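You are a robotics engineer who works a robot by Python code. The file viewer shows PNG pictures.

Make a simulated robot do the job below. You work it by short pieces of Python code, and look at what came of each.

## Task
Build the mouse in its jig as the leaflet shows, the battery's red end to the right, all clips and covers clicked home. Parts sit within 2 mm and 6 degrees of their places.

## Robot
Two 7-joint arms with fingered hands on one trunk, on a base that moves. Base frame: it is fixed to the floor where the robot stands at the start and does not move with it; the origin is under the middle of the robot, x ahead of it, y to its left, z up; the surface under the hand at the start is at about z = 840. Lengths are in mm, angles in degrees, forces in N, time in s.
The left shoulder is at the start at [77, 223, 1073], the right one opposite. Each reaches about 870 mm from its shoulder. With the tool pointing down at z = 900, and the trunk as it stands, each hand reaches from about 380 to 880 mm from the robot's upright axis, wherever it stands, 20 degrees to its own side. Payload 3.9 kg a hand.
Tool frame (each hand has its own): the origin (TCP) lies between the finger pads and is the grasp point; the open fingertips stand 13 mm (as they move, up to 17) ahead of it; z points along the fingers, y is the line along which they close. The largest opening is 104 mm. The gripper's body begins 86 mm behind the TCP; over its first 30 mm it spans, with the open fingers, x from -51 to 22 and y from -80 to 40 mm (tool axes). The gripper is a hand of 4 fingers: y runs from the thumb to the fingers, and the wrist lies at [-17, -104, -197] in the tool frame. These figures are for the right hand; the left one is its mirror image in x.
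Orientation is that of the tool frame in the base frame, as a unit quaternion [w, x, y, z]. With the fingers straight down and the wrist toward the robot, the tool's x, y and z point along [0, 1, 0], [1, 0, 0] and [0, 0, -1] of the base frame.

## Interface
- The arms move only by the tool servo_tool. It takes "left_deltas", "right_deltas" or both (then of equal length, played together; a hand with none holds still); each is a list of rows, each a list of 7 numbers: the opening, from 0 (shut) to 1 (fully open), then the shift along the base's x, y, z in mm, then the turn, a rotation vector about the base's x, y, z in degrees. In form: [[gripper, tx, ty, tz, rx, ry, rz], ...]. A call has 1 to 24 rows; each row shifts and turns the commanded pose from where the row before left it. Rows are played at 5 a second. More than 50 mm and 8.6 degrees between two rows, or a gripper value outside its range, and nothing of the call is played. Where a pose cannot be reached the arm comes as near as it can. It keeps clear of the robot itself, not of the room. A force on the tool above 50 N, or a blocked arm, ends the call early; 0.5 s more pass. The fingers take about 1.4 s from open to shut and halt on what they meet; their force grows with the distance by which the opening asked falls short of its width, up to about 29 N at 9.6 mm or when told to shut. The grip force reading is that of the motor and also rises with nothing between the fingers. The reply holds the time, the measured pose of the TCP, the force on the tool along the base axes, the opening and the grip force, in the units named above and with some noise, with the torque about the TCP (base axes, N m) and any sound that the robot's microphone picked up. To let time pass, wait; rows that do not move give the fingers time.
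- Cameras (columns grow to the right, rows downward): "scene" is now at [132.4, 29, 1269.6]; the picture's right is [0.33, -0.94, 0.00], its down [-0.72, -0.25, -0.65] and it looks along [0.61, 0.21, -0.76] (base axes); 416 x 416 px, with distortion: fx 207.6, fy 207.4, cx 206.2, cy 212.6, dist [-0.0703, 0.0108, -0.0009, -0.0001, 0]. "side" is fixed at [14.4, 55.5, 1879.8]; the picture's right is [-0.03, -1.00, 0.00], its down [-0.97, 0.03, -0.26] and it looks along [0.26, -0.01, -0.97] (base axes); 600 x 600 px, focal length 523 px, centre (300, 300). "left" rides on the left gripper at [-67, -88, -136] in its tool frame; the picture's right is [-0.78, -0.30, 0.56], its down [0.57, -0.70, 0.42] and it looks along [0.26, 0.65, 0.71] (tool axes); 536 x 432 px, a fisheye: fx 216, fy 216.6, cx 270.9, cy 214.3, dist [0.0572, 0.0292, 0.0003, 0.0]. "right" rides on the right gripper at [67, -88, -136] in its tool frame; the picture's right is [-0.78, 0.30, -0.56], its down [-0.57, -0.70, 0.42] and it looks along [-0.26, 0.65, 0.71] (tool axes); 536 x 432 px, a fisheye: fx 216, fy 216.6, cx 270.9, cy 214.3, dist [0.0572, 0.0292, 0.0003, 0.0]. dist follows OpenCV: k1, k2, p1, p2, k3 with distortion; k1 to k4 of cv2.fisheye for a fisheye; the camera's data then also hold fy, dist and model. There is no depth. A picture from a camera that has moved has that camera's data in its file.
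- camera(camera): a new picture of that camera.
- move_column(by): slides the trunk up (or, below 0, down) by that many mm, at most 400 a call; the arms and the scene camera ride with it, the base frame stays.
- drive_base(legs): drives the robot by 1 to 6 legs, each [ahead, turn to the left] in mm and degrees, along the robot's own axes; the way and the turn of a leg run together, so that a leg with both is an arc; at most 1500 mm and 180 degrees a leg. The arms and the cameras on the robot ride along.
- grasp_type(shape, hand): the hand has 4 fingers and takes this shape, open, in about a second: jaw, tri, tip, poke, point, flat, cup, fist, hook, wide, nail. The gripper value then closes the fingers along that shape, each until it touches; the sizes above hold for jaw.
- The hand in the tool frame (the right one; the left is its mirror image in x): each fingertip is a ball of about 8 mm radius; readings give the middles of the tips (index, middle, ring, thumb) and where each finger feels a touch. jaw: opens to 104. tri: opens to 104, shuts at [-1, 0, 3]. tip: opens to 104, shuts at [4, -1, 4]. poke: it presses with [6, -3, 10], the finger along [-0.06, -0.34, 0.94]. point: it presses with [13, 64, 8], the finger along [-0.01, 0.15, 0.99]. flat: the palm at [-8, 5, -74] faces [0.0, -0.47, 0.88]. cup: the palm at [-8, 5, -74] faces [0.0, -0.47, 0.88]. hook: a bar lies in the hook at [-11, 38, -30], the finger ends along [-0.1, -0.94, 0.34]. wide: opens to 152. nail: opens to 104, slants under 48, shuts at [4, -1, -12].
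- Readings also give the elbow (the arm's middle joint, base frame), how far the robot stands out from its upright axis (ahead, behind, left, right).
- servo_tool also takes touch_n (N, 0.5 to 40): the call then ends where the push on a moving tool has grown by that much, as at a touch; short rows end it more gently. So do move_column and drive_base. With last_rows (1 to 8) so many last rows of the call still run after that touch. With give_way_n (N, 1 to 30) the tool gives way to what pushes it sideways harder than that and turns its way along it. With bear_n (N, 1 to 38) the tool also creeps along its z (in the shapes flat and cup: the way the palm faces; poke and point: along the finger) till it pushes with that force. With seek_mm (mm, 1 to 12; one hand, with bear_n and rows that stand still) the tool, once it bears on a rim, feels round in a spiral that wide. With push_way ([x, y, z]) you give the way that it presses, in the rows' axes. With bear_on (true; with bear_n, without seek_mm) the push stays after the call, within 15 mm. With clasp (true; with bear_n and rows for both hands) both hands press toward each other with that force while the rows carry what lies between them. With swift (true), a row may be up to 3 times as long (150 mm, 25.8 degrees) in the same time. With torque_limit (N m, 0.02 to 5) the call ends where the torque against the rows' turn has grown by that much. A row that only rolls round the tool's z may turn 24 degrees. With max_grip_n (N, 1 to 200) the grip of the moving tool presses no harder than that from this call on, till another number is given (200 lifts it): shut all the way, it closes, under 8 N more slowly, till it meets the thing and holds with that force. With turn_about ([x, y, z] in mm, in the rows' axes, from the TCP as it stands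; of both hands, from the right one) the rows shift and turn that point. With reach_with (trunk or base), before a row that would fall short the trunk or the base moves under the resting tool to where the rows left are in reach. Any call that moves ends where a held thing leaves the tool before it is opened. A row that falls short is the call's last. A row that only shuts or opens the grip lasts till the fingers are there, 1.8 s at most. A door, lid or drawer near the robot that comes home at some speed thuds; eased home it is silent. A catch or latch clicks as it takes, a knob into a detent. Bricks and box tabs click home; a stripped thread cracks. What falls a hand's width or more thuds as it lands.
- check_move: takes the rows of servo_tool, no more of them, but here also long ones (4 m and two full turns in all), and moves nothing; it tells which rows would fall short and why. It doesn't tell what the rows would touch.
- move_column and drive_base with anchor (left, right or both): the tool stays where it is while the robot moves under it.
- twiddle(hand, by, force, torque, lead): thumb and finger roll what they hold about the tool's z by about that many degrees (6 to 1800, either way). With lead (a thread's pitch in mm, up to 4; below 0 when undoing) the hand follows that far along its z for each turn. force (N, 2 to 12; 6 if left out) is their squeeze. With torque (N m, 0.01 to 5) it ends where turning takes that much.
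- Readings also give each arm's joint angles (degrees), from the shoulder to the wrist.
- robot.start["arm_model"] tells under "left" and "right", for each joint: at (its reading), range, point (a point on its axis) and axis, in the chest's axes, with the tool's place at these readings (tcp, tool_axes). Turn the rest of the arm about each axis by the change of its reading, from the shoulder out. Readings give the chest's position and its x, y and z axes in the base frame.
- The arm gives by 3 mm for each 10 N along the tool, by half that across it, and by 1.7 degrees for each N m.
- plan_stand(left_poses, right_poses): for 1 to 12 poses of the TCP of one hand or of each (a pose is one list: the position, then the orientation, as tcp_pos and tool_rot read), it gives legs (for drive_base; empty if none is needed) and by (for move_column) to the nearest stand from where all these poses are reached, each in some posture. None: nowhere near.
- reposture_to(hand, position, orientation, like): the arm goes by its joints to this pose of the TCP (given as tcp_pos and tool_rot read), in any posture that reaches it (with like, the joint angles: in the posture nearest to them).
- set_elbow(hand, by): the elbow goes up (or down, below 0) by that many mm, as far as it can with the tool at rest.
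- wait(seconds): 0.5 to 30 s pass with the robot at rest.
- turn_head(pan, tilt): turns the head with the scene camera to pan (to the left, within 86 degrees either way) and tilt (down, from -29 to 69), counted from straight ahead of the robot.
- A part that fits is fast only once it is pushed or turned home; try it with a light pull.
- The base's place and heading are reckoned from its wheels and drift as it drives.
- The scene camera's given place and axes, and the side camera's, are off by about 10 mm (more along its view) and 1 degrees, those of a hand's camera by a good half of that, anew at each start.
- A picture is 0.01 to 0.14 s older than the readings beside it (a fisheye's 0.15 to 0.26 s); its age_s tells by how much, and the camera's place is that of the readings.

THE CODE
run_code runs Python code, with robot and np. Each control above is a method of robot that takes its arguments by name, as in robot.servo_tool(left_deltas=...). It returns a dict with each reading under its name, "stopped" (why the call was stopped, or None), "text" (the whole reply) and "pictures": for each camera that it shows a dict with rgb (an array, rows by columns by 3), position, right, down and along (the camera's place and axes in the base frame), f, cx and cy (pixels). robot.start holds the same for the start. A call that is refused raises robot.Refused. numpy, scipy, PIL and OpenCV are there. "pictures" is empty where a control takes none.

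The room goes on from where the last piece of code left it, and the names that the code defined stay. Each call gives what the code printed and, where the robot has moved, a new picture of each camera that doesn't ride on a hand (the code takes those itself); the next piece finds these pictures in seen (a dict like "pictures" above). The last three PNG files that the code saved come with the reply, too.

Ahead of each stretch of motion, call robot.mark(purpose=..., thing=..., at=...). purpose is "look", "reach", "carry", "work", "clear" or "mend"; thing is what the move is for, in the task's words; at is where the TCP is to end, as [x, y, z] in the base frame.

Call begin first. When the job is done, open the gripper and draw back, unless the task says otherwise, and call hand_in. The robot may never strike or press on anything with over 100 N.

Request:
begin()

```text
The code runs in /workdir/runs/start0.
t: 0.0
left_tcp_pos: [432.8, 315.2, 1163.3]
left_tool_rot: [0.001, 0.707, 0.707, 0.0]
left_force: [-0.6, -0.3, 0.9]
left_moment: [-0.02, 0.02, -0.02]
left_width: 103.5
left_grasp_force: 0.1
left_shape: jaw
left_fingertips: [[-12.6, 58.9, 2.9], [11.3, 60.0, 4.2], [34.7, 59.7, 0.2], [0.4, -60.4, 0.2]]
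left_joint angles: [18.6, 98.8, 30.8, 125.2, 101.5, -96.1, 44.1]
left_elbow: [107.6, 504.6, 1141.9]
right_tcp_pos: [363.2, -66.6, 1117.1]
right_tool_rot: [0.0, 0.707, 0.707, 0.0]
right_force: [0.9, 0.3, -0.4]
right_moment: [0.0, -0.01, 0.0]
right_width: 103.6
right_grasp_force: 0.0
right_shape: jaw
right_fingertips: [[11.3, 58.9, 3.6], [-10.6, 59.8, 3.6], [-35.4, 58.9, 0.3], [0.4, -59.8, 0.5]]
right_joint angles: [9.2, 146.5, 37.2, 120.2, -49.4, 65.0, -124.7]
right_elbow: [62.1, -366.1, 1327.4]
trunk travel left (down, up): [-525.0, 415.0]
robot x, y, heading: [0.1, -1.4, 0.0]
stands out: [510.0, 235.0, 574.0, 444.0]
chest position: [1.3, 0.2, 1072.3]
chest axes: [[1.0, 0.0, -0.0001], [0.0, 1.0, -0.0001], [0.0001, 0.0001, 1.0]]
head pan, tilt: [19.3, 49.5]
at 0 s; pictures: scene, side
```

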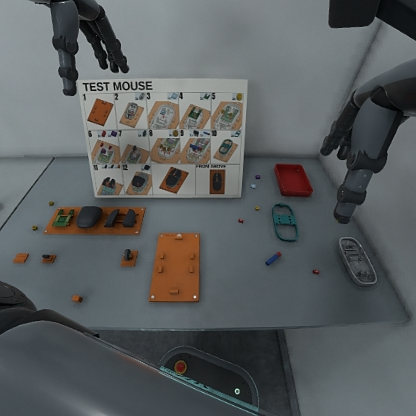

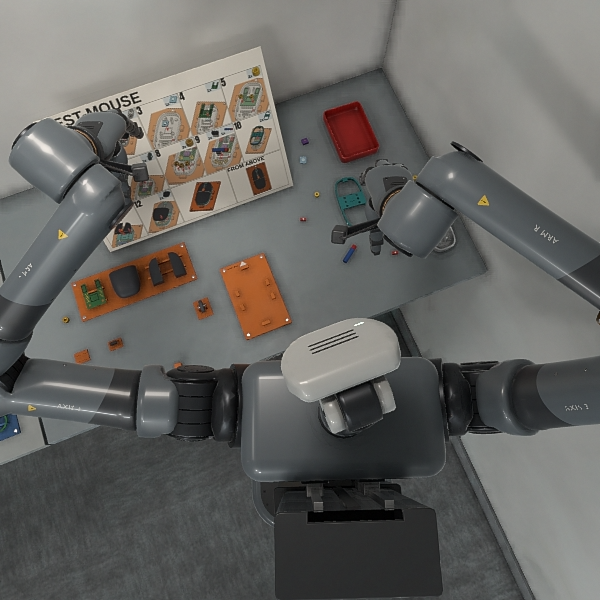

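```python
from PIL import Image
import cv2, os
print(os.getcwd())
print(robot.start.keys())
P={}
for c in ['scene','side','left','right']:
    r=robot.camera(camera=c)
    p=r['pictures'][c]
    P[c]=p
    print(c,{k:(v if k!='rgb' else v.shape) for k,v in p.items()})
def save(name,img,s=1,box=None):
    if box is not None:
        x0,y0,x1,y1=box; img=img[y0:y1,x0:x1]
    if s!=1: img=cv2.resize(img,None,fx=s,fy=s,interpolation=cv2.INTER_CUBIC)
    Image.fromarray(img).save(name)
save('l.png',P['left']['rgb'],2)
save('r.png',P['right']['rgb'],2)
save('sc.png',P['scene']['rgb'],6,(70,70,260,210))
print(robot.start['arm_model'])
```

```text
/workdir/runs/start0
dict_keys(['stopped', 'text', 't', 'left_tcp_pos', 'left_tool_rot', 'left_force', 'left_moment', 'left_width', 'left_grasp_force', 'left_shape', 'left_fingertips', 'left_joint angles', 'left_elbow', 'right_tcp_pos', 'right_tool_rot', 'right_force', 'right_moment', 'right_width', 'right_grasp_force', 'right_shape', 'right_fingertips', 'right_joint angles', 'right_elbow', 'trunk travel left (down, up)', 'robot x, y, heading', 'stands out', 'chest position', 'chest axes', 'head pan, tilt', 'pictures', 'arm_model'])
scene {'position': array([ 132.4,   29. , 1269.6]), 'right': array([ 0.3308, -0.9437,  0.    ]), 'down': array([-0.7178, -0.2517, -0.6491]), 'along': array([ 0.6126,  0.2147, -0.7607]), 'f': 207.6, 'cx': 206.2, 'cy': 212.6, 'fy': 207.4, 'dist': array([-0.0703,  0.0108, -0.0009, -0.0001,  0.    ]), 'model': 'radial', 'age_s': 0.022, 'rgb': (416, 416, 3)}
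side {'position': array([  14.4,   55.5, 1879.8]), 'right': array([-0.0298, -0.9996,  0.    ]), 'down': array([-0.9652,  0.0288, -0.2599]), 'along': array([ 0.2598, -0.0078, -0.9656]), 'f': 522.6, 'cx': 300.0, 'cy': 300.0, 'age_s': 0.052, 'rgb': (600, 600, 3)}
left {'position': array([ 345.6,  248.9, 1299.5]), 'right': array([-0.2944, -0.7762, -0.5575]), 'down': array([-0.7015,  0.5716, -0.4255]), 'along': array([ 0.649 ,  0.2659, -0.7128]), 'f': 216.0, 'cx': 270.9, 'cy': 214.3, 'fy': 216.6, 'dist': array([0.0572, 0.0292, 0.0003, 0.    ]), 'model': 'fisheye', 'age_s': 0.222, 'rgb': (432, 536, 3)}
right {'position': array([2.7480e+02, 4.0000e-01, 1.2538e+03]), 'right': array([ 0.2978, -0.7754,  0.5568]), 'down': array([-0.7008, -0.5736, -0.424 ]), 'along': array([ 0.6482, -0.264 , -0.7142]), 'f': 216.0, 'cx': 270.9, 'cy': 214.3, 'fy': 216.6, 'dist': array([0.0572, 0.0292, 0.0003, 0.    ]), 'model': 'fisheye', 'age_s': 0.169, 'rgb': (432, 536, 3)}
{'left': {'at': [18.64, 98.82, 30.84, 125.18, 101.49, -96.14, 44.12], 'range': [[-66.0, 170.0], [-23.0, 147.0], [-147.0, 147.0], [2.0, 144.0], [-164.0, 164.0], [-115.0, 115.0], [-172.0, 172.0]], 'point': [[69.9, 153.5, 0.1], [76.5, 222.6, 1.1], [80.5, 308.2, 15.1], [109.3, 503.2, 69.8], [176.8, 449.1, 142.6], [328.2, 332.9, 287.8], [361.3, 332.9, 243.8]], 'axis': [[0.0, -0.9553, -0.2956], [0.9475, -0.0945, 0.3054], [-0.0465, -0.9859, -0.1608], [0.7573, 0.0702, -0.6493], [-0.5056, 0.6922, -0.515], [-0.5559, -0.7179, -0.4192], [-0.602, -0.0001, 0.7985]], 'slides': [False, False, False, False, False, False, False], 'tcp': [432.6, 316.1, 91.2], 'tool_axes': [[-0.0001, 1.0, 0.0001], [1.0, 0.0001, 0.0002], [0.0002, 0.0001, -1.0]]}, 'right': {'at': [9.24, 146.55, 37.18, 120.17, -49.45, 65.01, -124.72], 'range': [[-66.0, 170.0], [-23.0,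 147.0], [-147.0, 147.0], [2.0, 144.0], [-164.0, 164.0], [-115.0, 115.0], [-172.0, 172.0]], 'point': [[69.9, -153.6, 0.1], [73.2, -223.1, 0.3], [64.3, -271.1, 72.0], [64.9, -367.1, 252.7], [145.6, -292.0, 277.8], [259.6, -84.2, 241.2], [292.6, -84.1, 197.3]], 'axis': [[0.0, -0.9554, 0.2954], [-0.987, -0.0474, -0.1535], [-0.1019, -0.5537, 0.8264], [-0.6955, 0.6337, 0.3388], [0.6662, 0.7453, -0.0266], [-0.6568, 0.5694, -0.4943], [0.6017, 0.0006, -0.7988]], 'slides': [False, False, False, False, False, False, False], 'tcp': [364.0, -67.3, 44.7], 'tool_axes': [[-0.0005, 1.0, 0.0004], [1.0, 0.0005, -0.0002], [-0.0002, 0.0004, -1.0]]}}
at 0 s; pictures: l.png, r.png, sc.png
```

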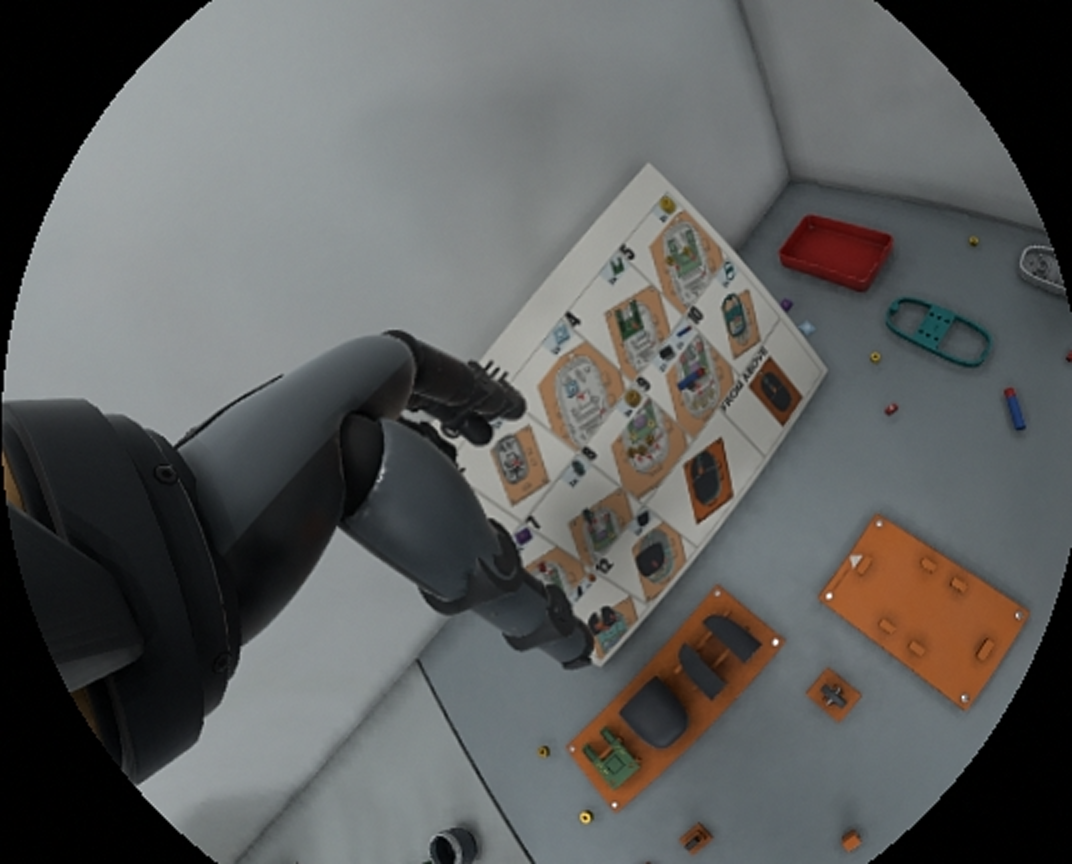

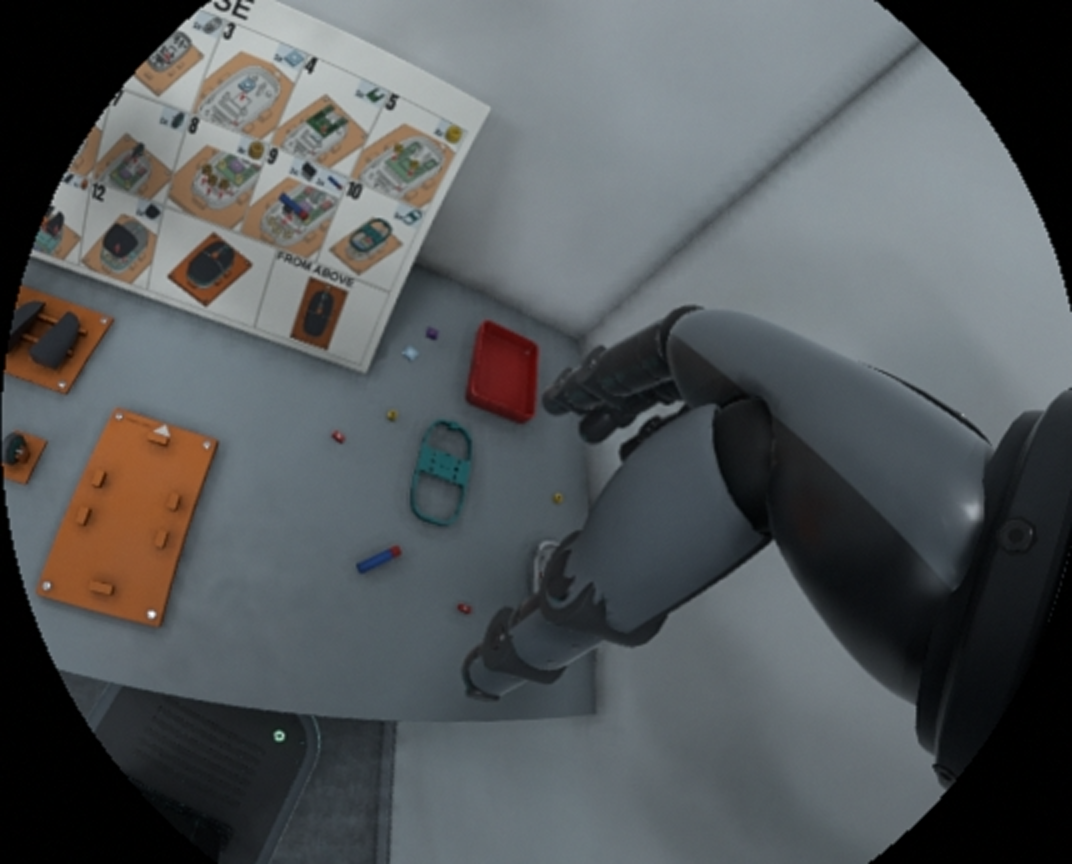

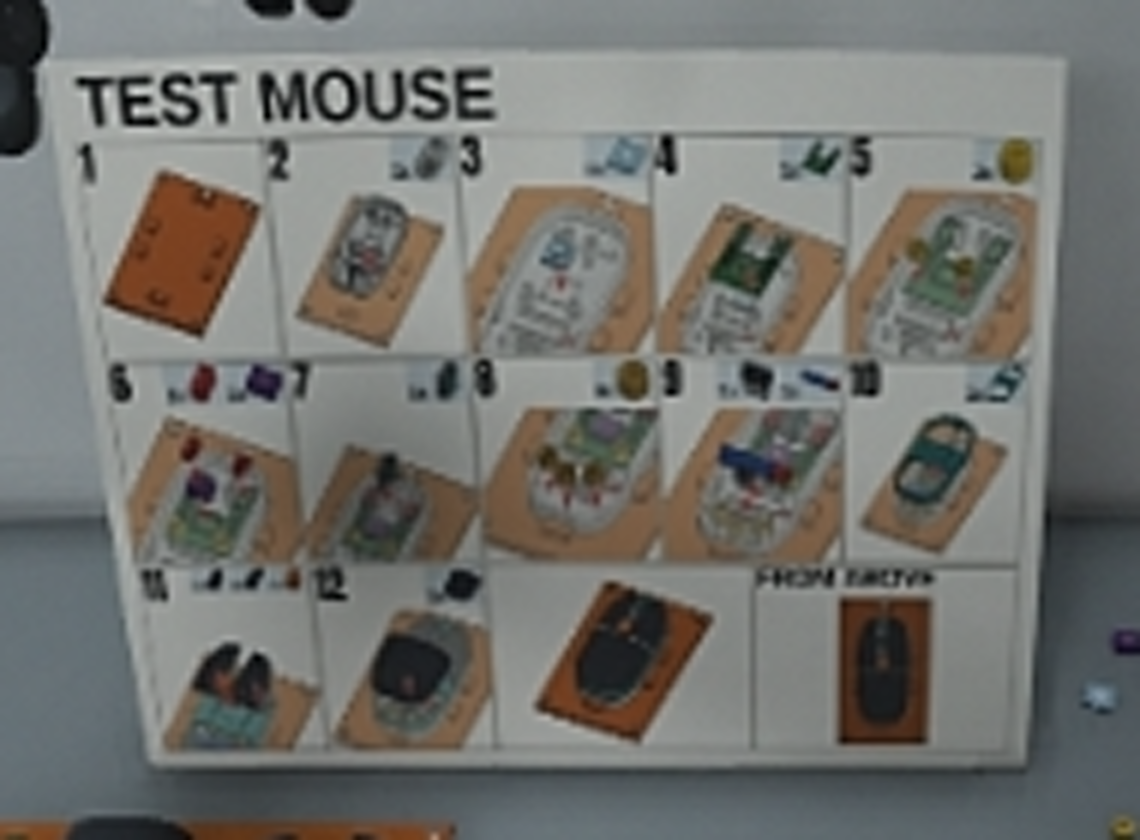

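```python
def grab(c,n=6):
    ps=[robot.camera(camera=c)['pictures'][c] for i in range(n)]
    p=dict(ps[-1])
    p['rgb']=np.clip(np.mean([q['rgb'].astype(float) for q in ps],0)+.5,0,255).astype(np.uint8)
    for k in ['position','right','down','along']:
        p[k]=np.mean([q[k] for q in ps],0)
    return p
import time
t0=time.time()
for c in ['scene','side','left','right']:
    P[c]=grab(c,8)
print(time.time()-t0)
P0=dict(P)
save('a.png',P['side']['rgb'],6,(100,40,300,250))
save('b.png',P['side']['rgb'],6,(40,220,310,390))
save('c.png',P['side']['rgb'],6,(280,90,480,290))
```

```text
13.235788345336914
at 0 s; pictures: a.png, b.png, c.png
```

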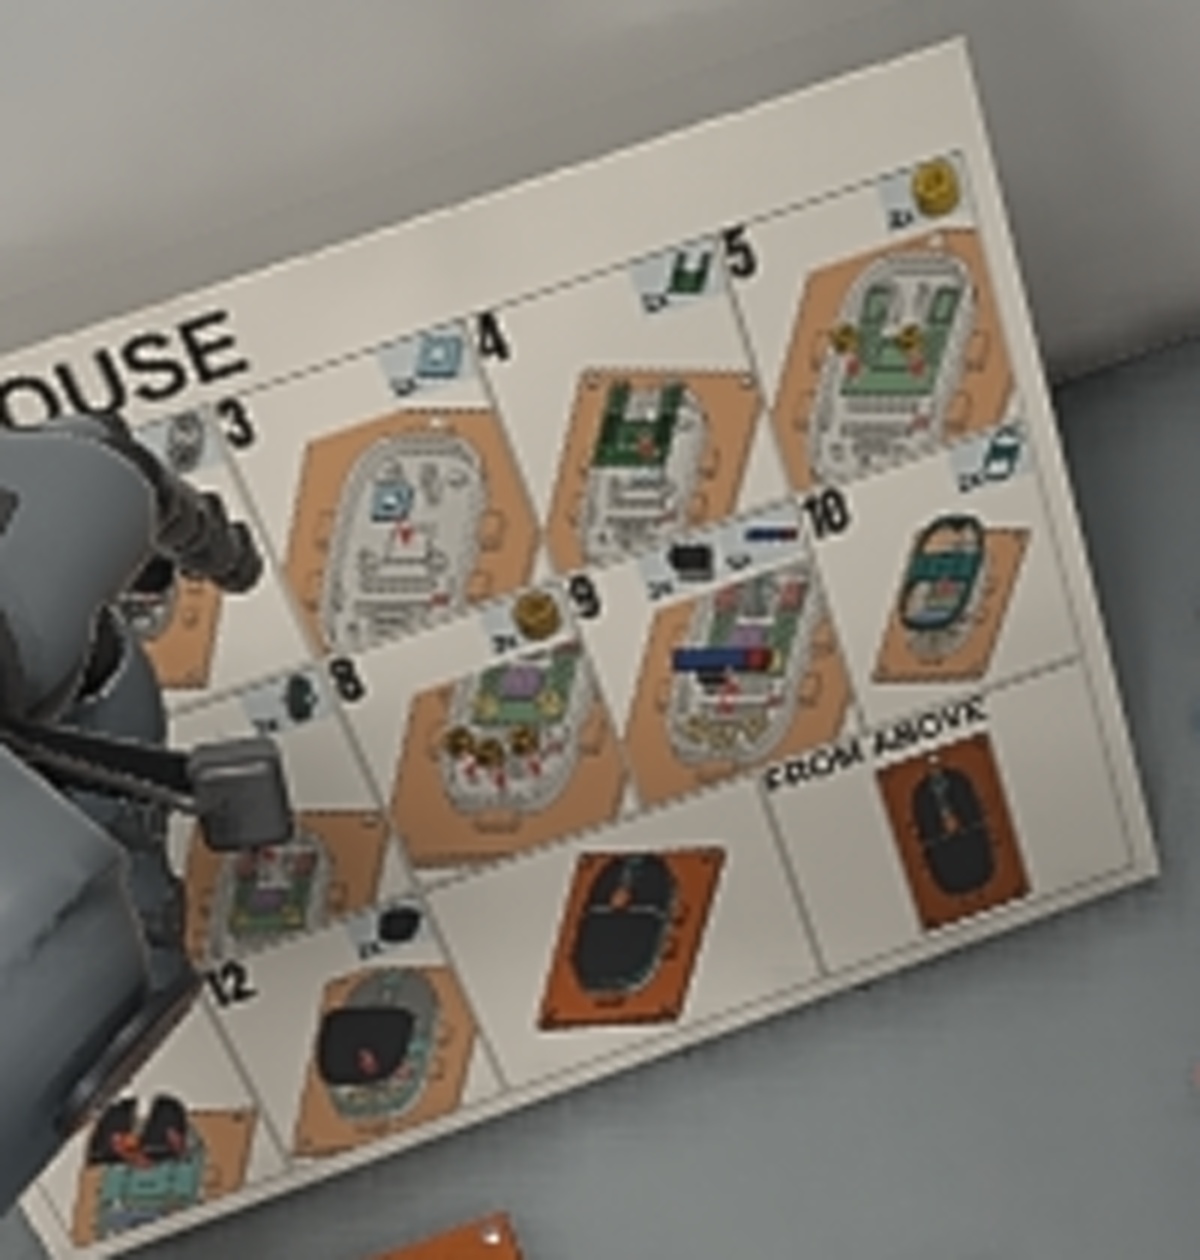

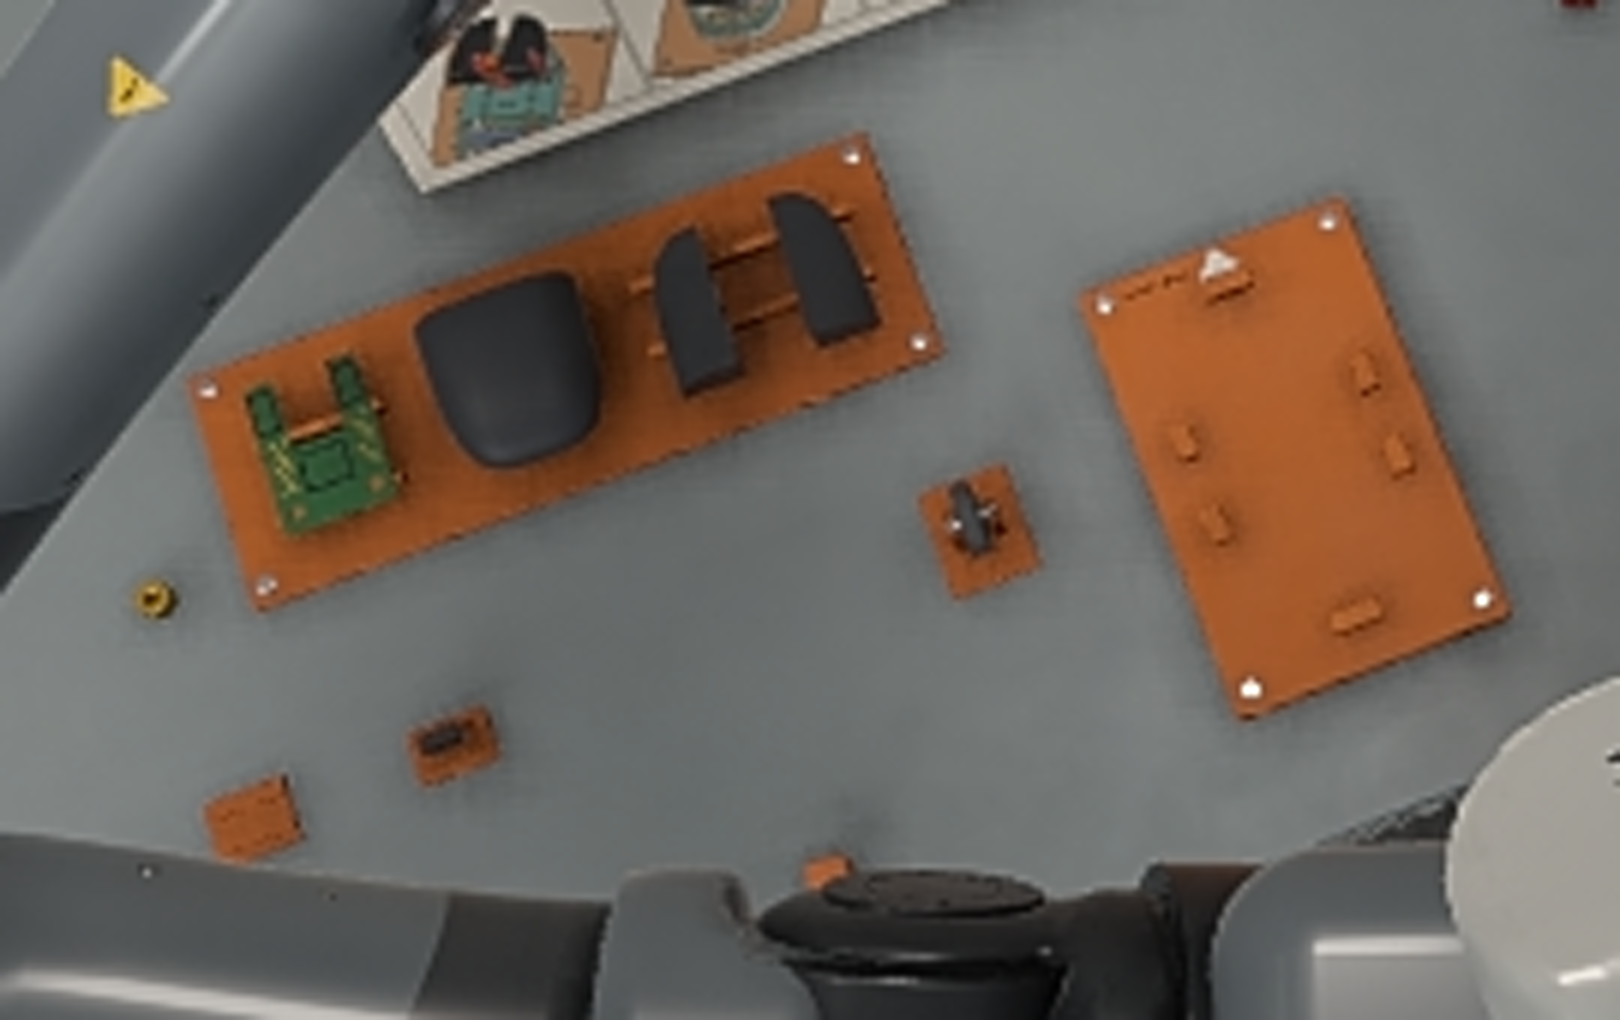

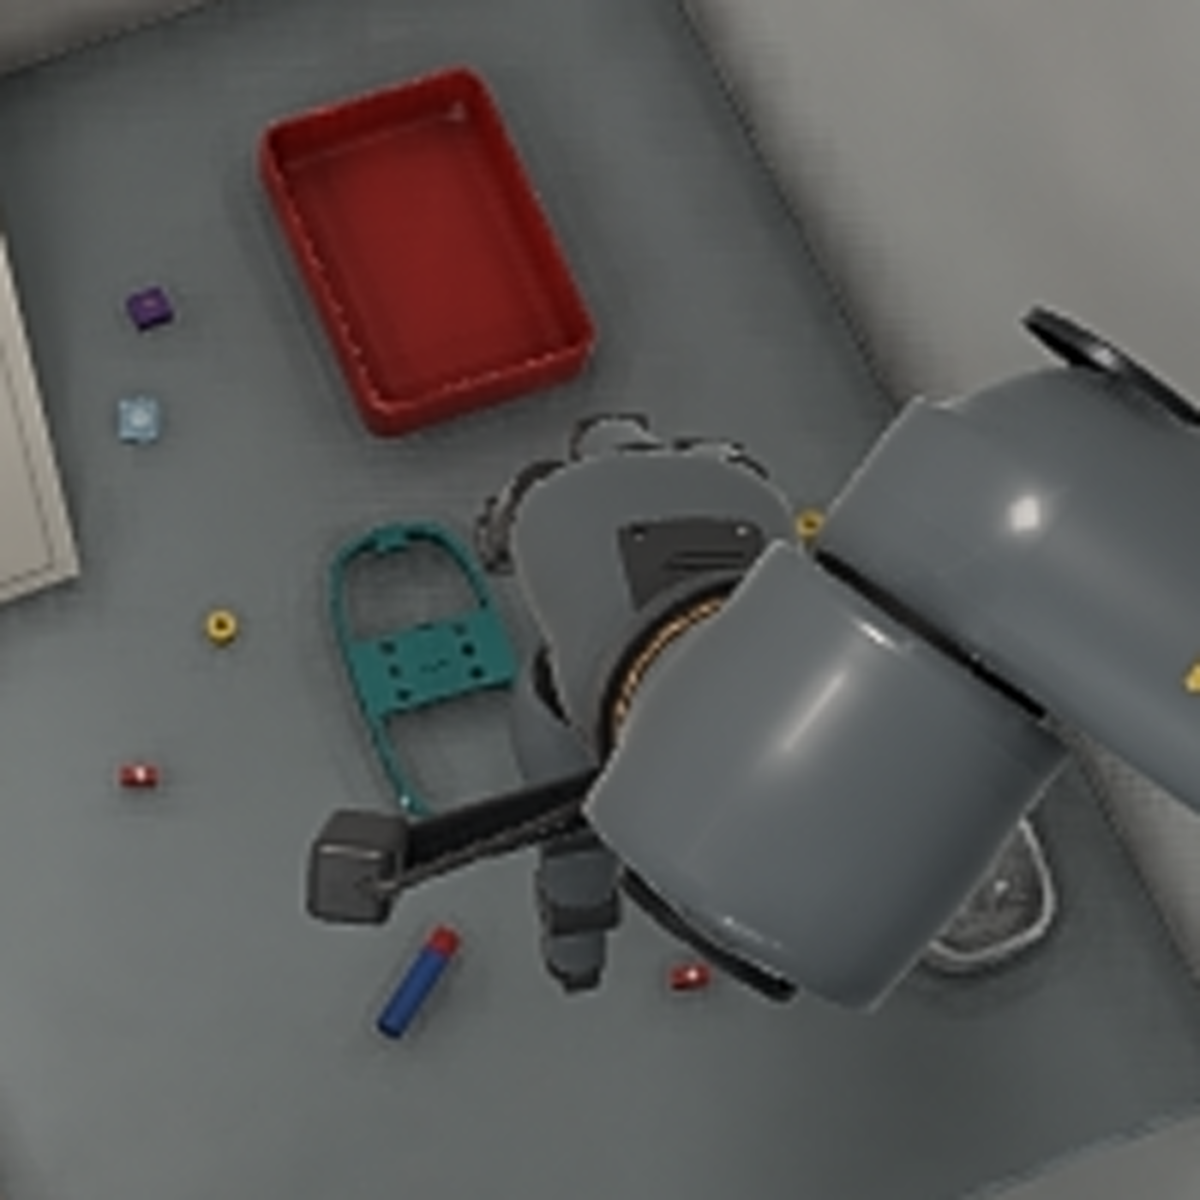

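```python
from scipy.spatial.transform import Rotation as Rot
def proj(p,X):
    X=np.asarray(X,float); sh=X.shape[:-1]; X=X.reshape(-1,3)-p['position']
    x=X@p['right']; y=X@p['down']; z=X@p['along']
    m=p.get('model'); fx=p['f']; fy=p.get('fy',fx)
    if m=='fisheye':
        r=np.hypot(x,y)+1e-12; th=np.arctan2(r,z); k=p['dist']
        td=th*(1+k[0]*th**2+k[1]*th**4+k[2]*th**6+k[3]*th**8)
        a=x/r*td; b=y/r*td
    else:
        z=np.where(z<1,1,z); a=x/z; b=y/z
        if m=='radial':
            k1,k2,p1,p2,k3=p['dist']; r2=a*a+b*b; g=1+k1*r2+k2*r2*r2+k3*r2**3
            a,b=a*g+2*p1*a*b+p2*(r2+2*a*a), b*g+p1*(r2+2*b*b)+2*p2*a*b
    return np.stack([fx*a+p['cx'],fy*b+p['cy']],-1).reshape(*sh,2)
def ray(p,uv):
    uv=np.asarray(uv,float).reshape(-1,2); m=p.get('model'); fx=p['f']; fy=p.get('fy',fx)
    a=(uv[:,0]-p['cx'])/fx; b=(uv[:,1]-p['cy'])/fy
    if m=='fisheye':
        td=np.hypot(a,b)+1e-12; k=p['dist']; th=td.copy()
        for i in range(20):
            f=th*(1+k[0]*th**2+k[1]*th**4+k[2]*th**6+k[3]*th**8)-td
            th-=f/(1+3*k[0]*th**2+5*k[1]*th**4+7*k[2]*th**6+9*k[3]*th**8)
        d=np.stack([a/td*np.sin(th),b/td*np.sin(th),np.cos(th)],-1)
    else:
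        x,y=a.copy(),b.copy()
        if m=='radial':
            k1,k2,p1,p2,k3=p['dist']
            for i in range(40):
                r2=x*x+y*y; g=1+k1*r2+k2*r2*r2+k3*r2**3
                x,y=(a-2*p1*x*y-p2*(r2+2*x*x))/g,(b-p1*(r2+2*y*y)-2*p2*x*y)/g
        d=np.stack([x,y,np.ones_like(x)],-1)
    D=d@np.array([p['right'],p['down'],p['along']])
    return D/np.linalg.norm(D,axis=1,keepdims=True)
def onz(p,uv,z):
    D=ray(p,uv); t=(z-p['position'][2])/D[:,2]
    return np.squeeze(p['position']+D*t[:,None])
def tri(obs):
    A=np.zeros((3,3)); b=np.zeros(3)
    for p,uv in obs:
        d=ray(p,uv)[0]; M=np.eye(3)-np.outer(d,d); A+=M; b+=M@p['position']
    X=np.linalg.solve(A,b)
    return X,[np.round(proj(p,X)-np.array(uv),1) for p,uv in obs]
def plane_view(p,O,U,V,w,h,s):
    # O centre, U right, V up; w,h mm; s px/mm
    us=(np.arange(int(w*s))+.5)/s-w/2; vs=h/2-(np.arange(int(h*s))+.5)/s
    X=np.asarray(O,float)+us[None,:,None]*np.asarray(U)+vs[:,None,None]*np.asarray(V)
    uv=proj(p,X).astype(np.float32)
    return cv2.remap(p['rgb'],uv[...,0],uv[...,1],cv2.INTER_CUBIC)
def ortho(p,c,z,w,h,s,ang=0,grid=50):
    a=np.radians(ang); V=np.array([np.cos(a),np.sin(a),0]); U=np.array([np.sin(a),-np.cos(a),0])
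    im=plane_view(p,[c[0],c[1],z],U,V,w,h,s).copy()
    if grid and ang==0:
        for x in np.arange(np.ceil((c[0]-h/2)/grid)*grid,c[0]+h/2,grid):
            r=int((c[0]+h/2-x)*s); cv2.line(im,(0,r),(12,r),(255,255,0),1); cv2.putText(im,str(int(x)),(14,r+4),0,.4,(255,255,0),1)
            for y in np.arange(np.ceil((c[1]-w/2)/grid)*grid,c[1]+w/2,grid):
                q=int((c[1]+w/2-y)*s); cv2.drawMarker(im,(q,r),(255,255,0),cv2.MARKER_CROSS,5,1)
        for y in np.arange(np.ceil((c[1]-w/2)/grid)*grid,c[1]+w/2,grid):
            q=int((c[1]+w/2-y)*s); cv2.putText(im,str(int(y)),(q-12,12),0,.4,(255,255,0),1)
    return im
save('a.png',ortho(P['scene'],(400,160),840,1000,650,1.5))
save('b.png',ortho(P['side'],(400,160),840,1000,650,1.5))
save('c.png',ortho(P['left'],(400,160),840,1000,650,1.5))
```

```text
at 0 s; pictures: a.png, b.png, c.png
```

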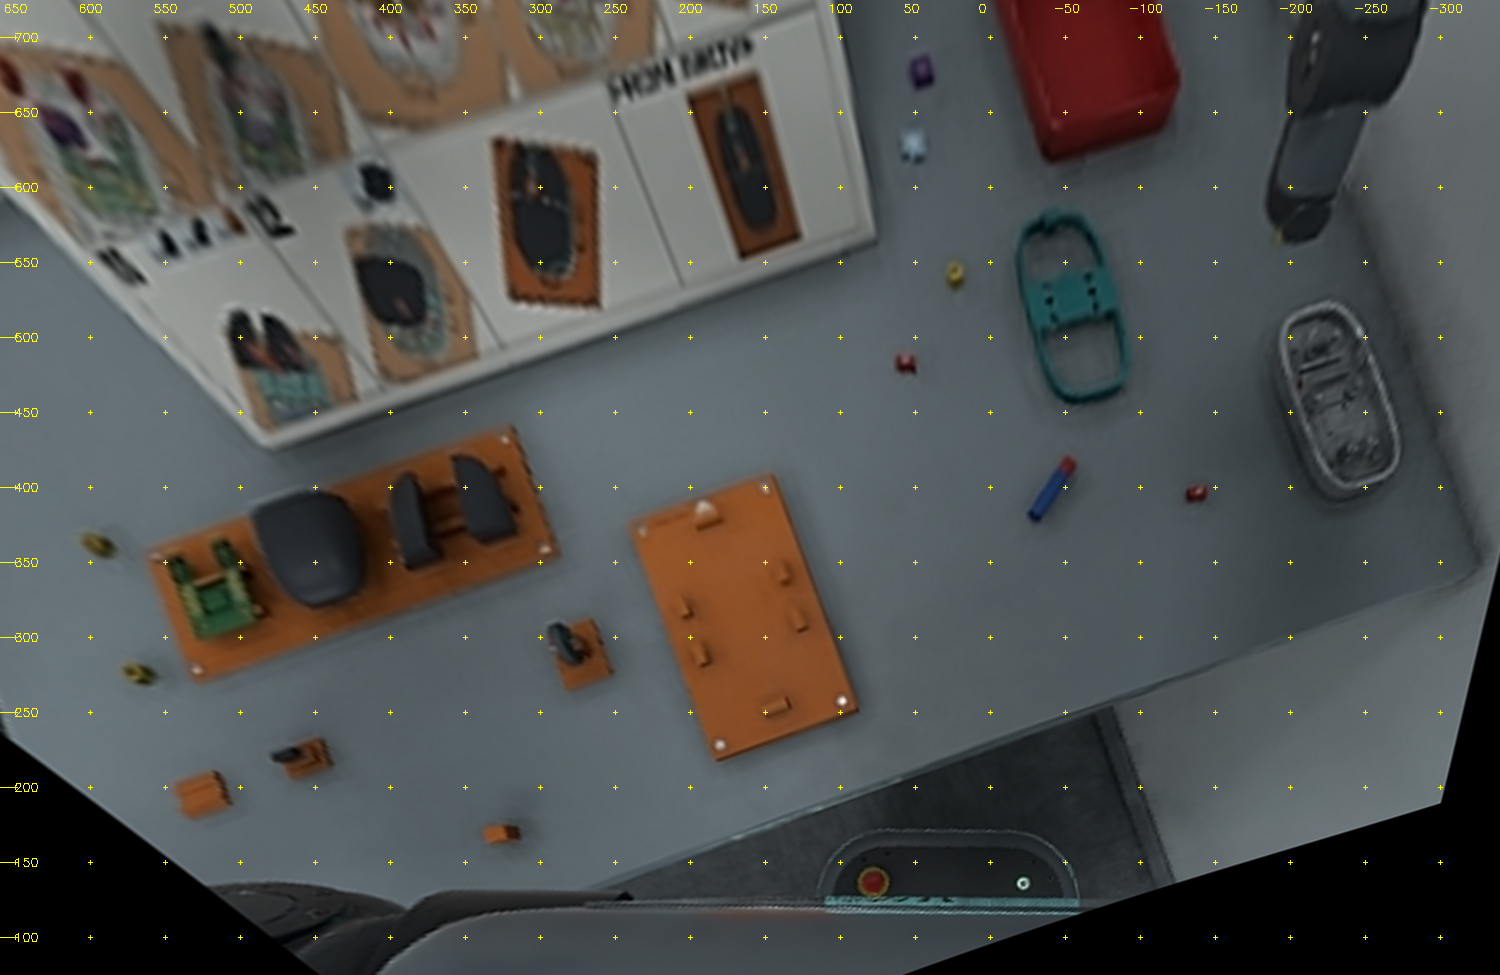

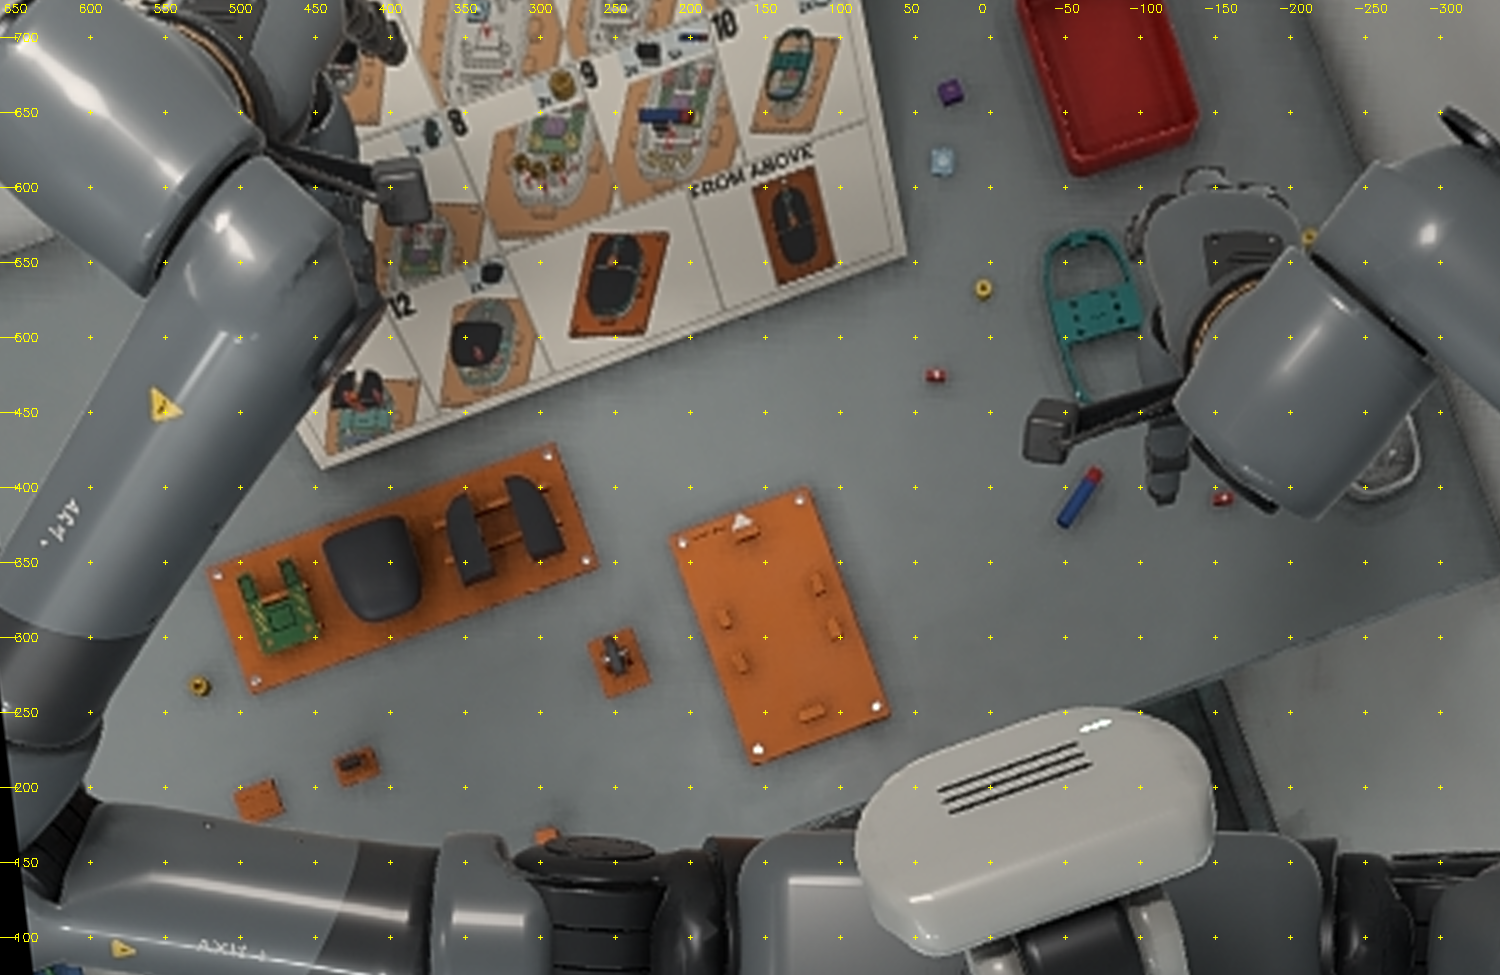

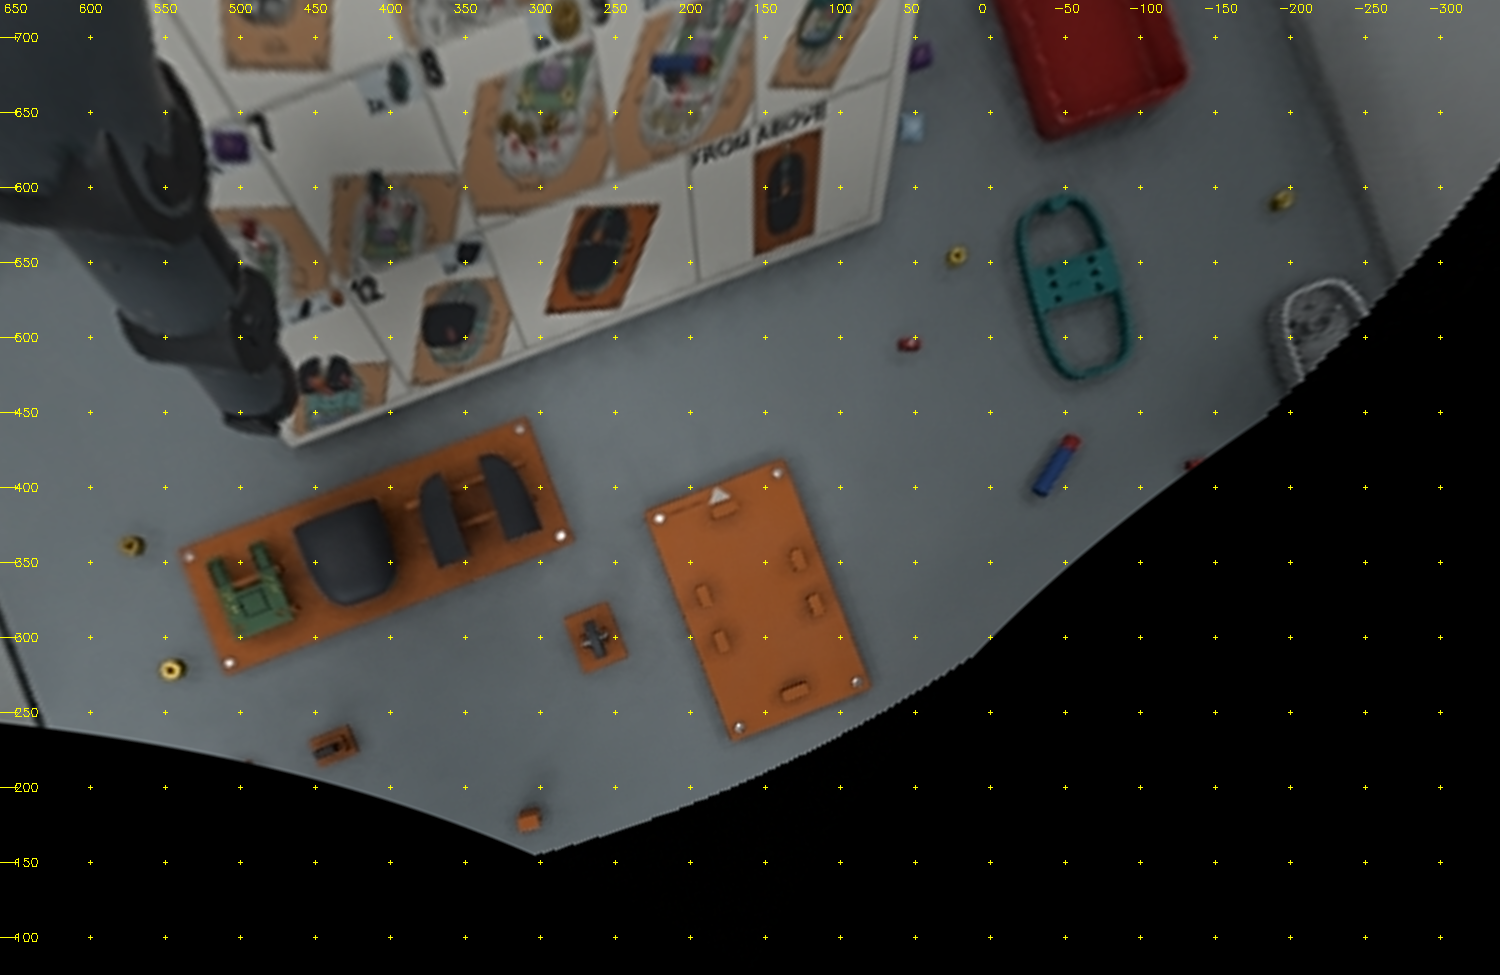

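```python
def enh(im,g=0.75):
    return (255*(im/255.)**g).astype(np.uint8)
save('a.png',enh(P['scene']['rgb']),3)
save('b.png',enh(ortho(P['right'],(480,-80),840,500,450,2.2)))
save('c.png',enh(P['side']['rgb']),2)
```

```text
at 0 s; pictures: a.png, b.png, c.png
```

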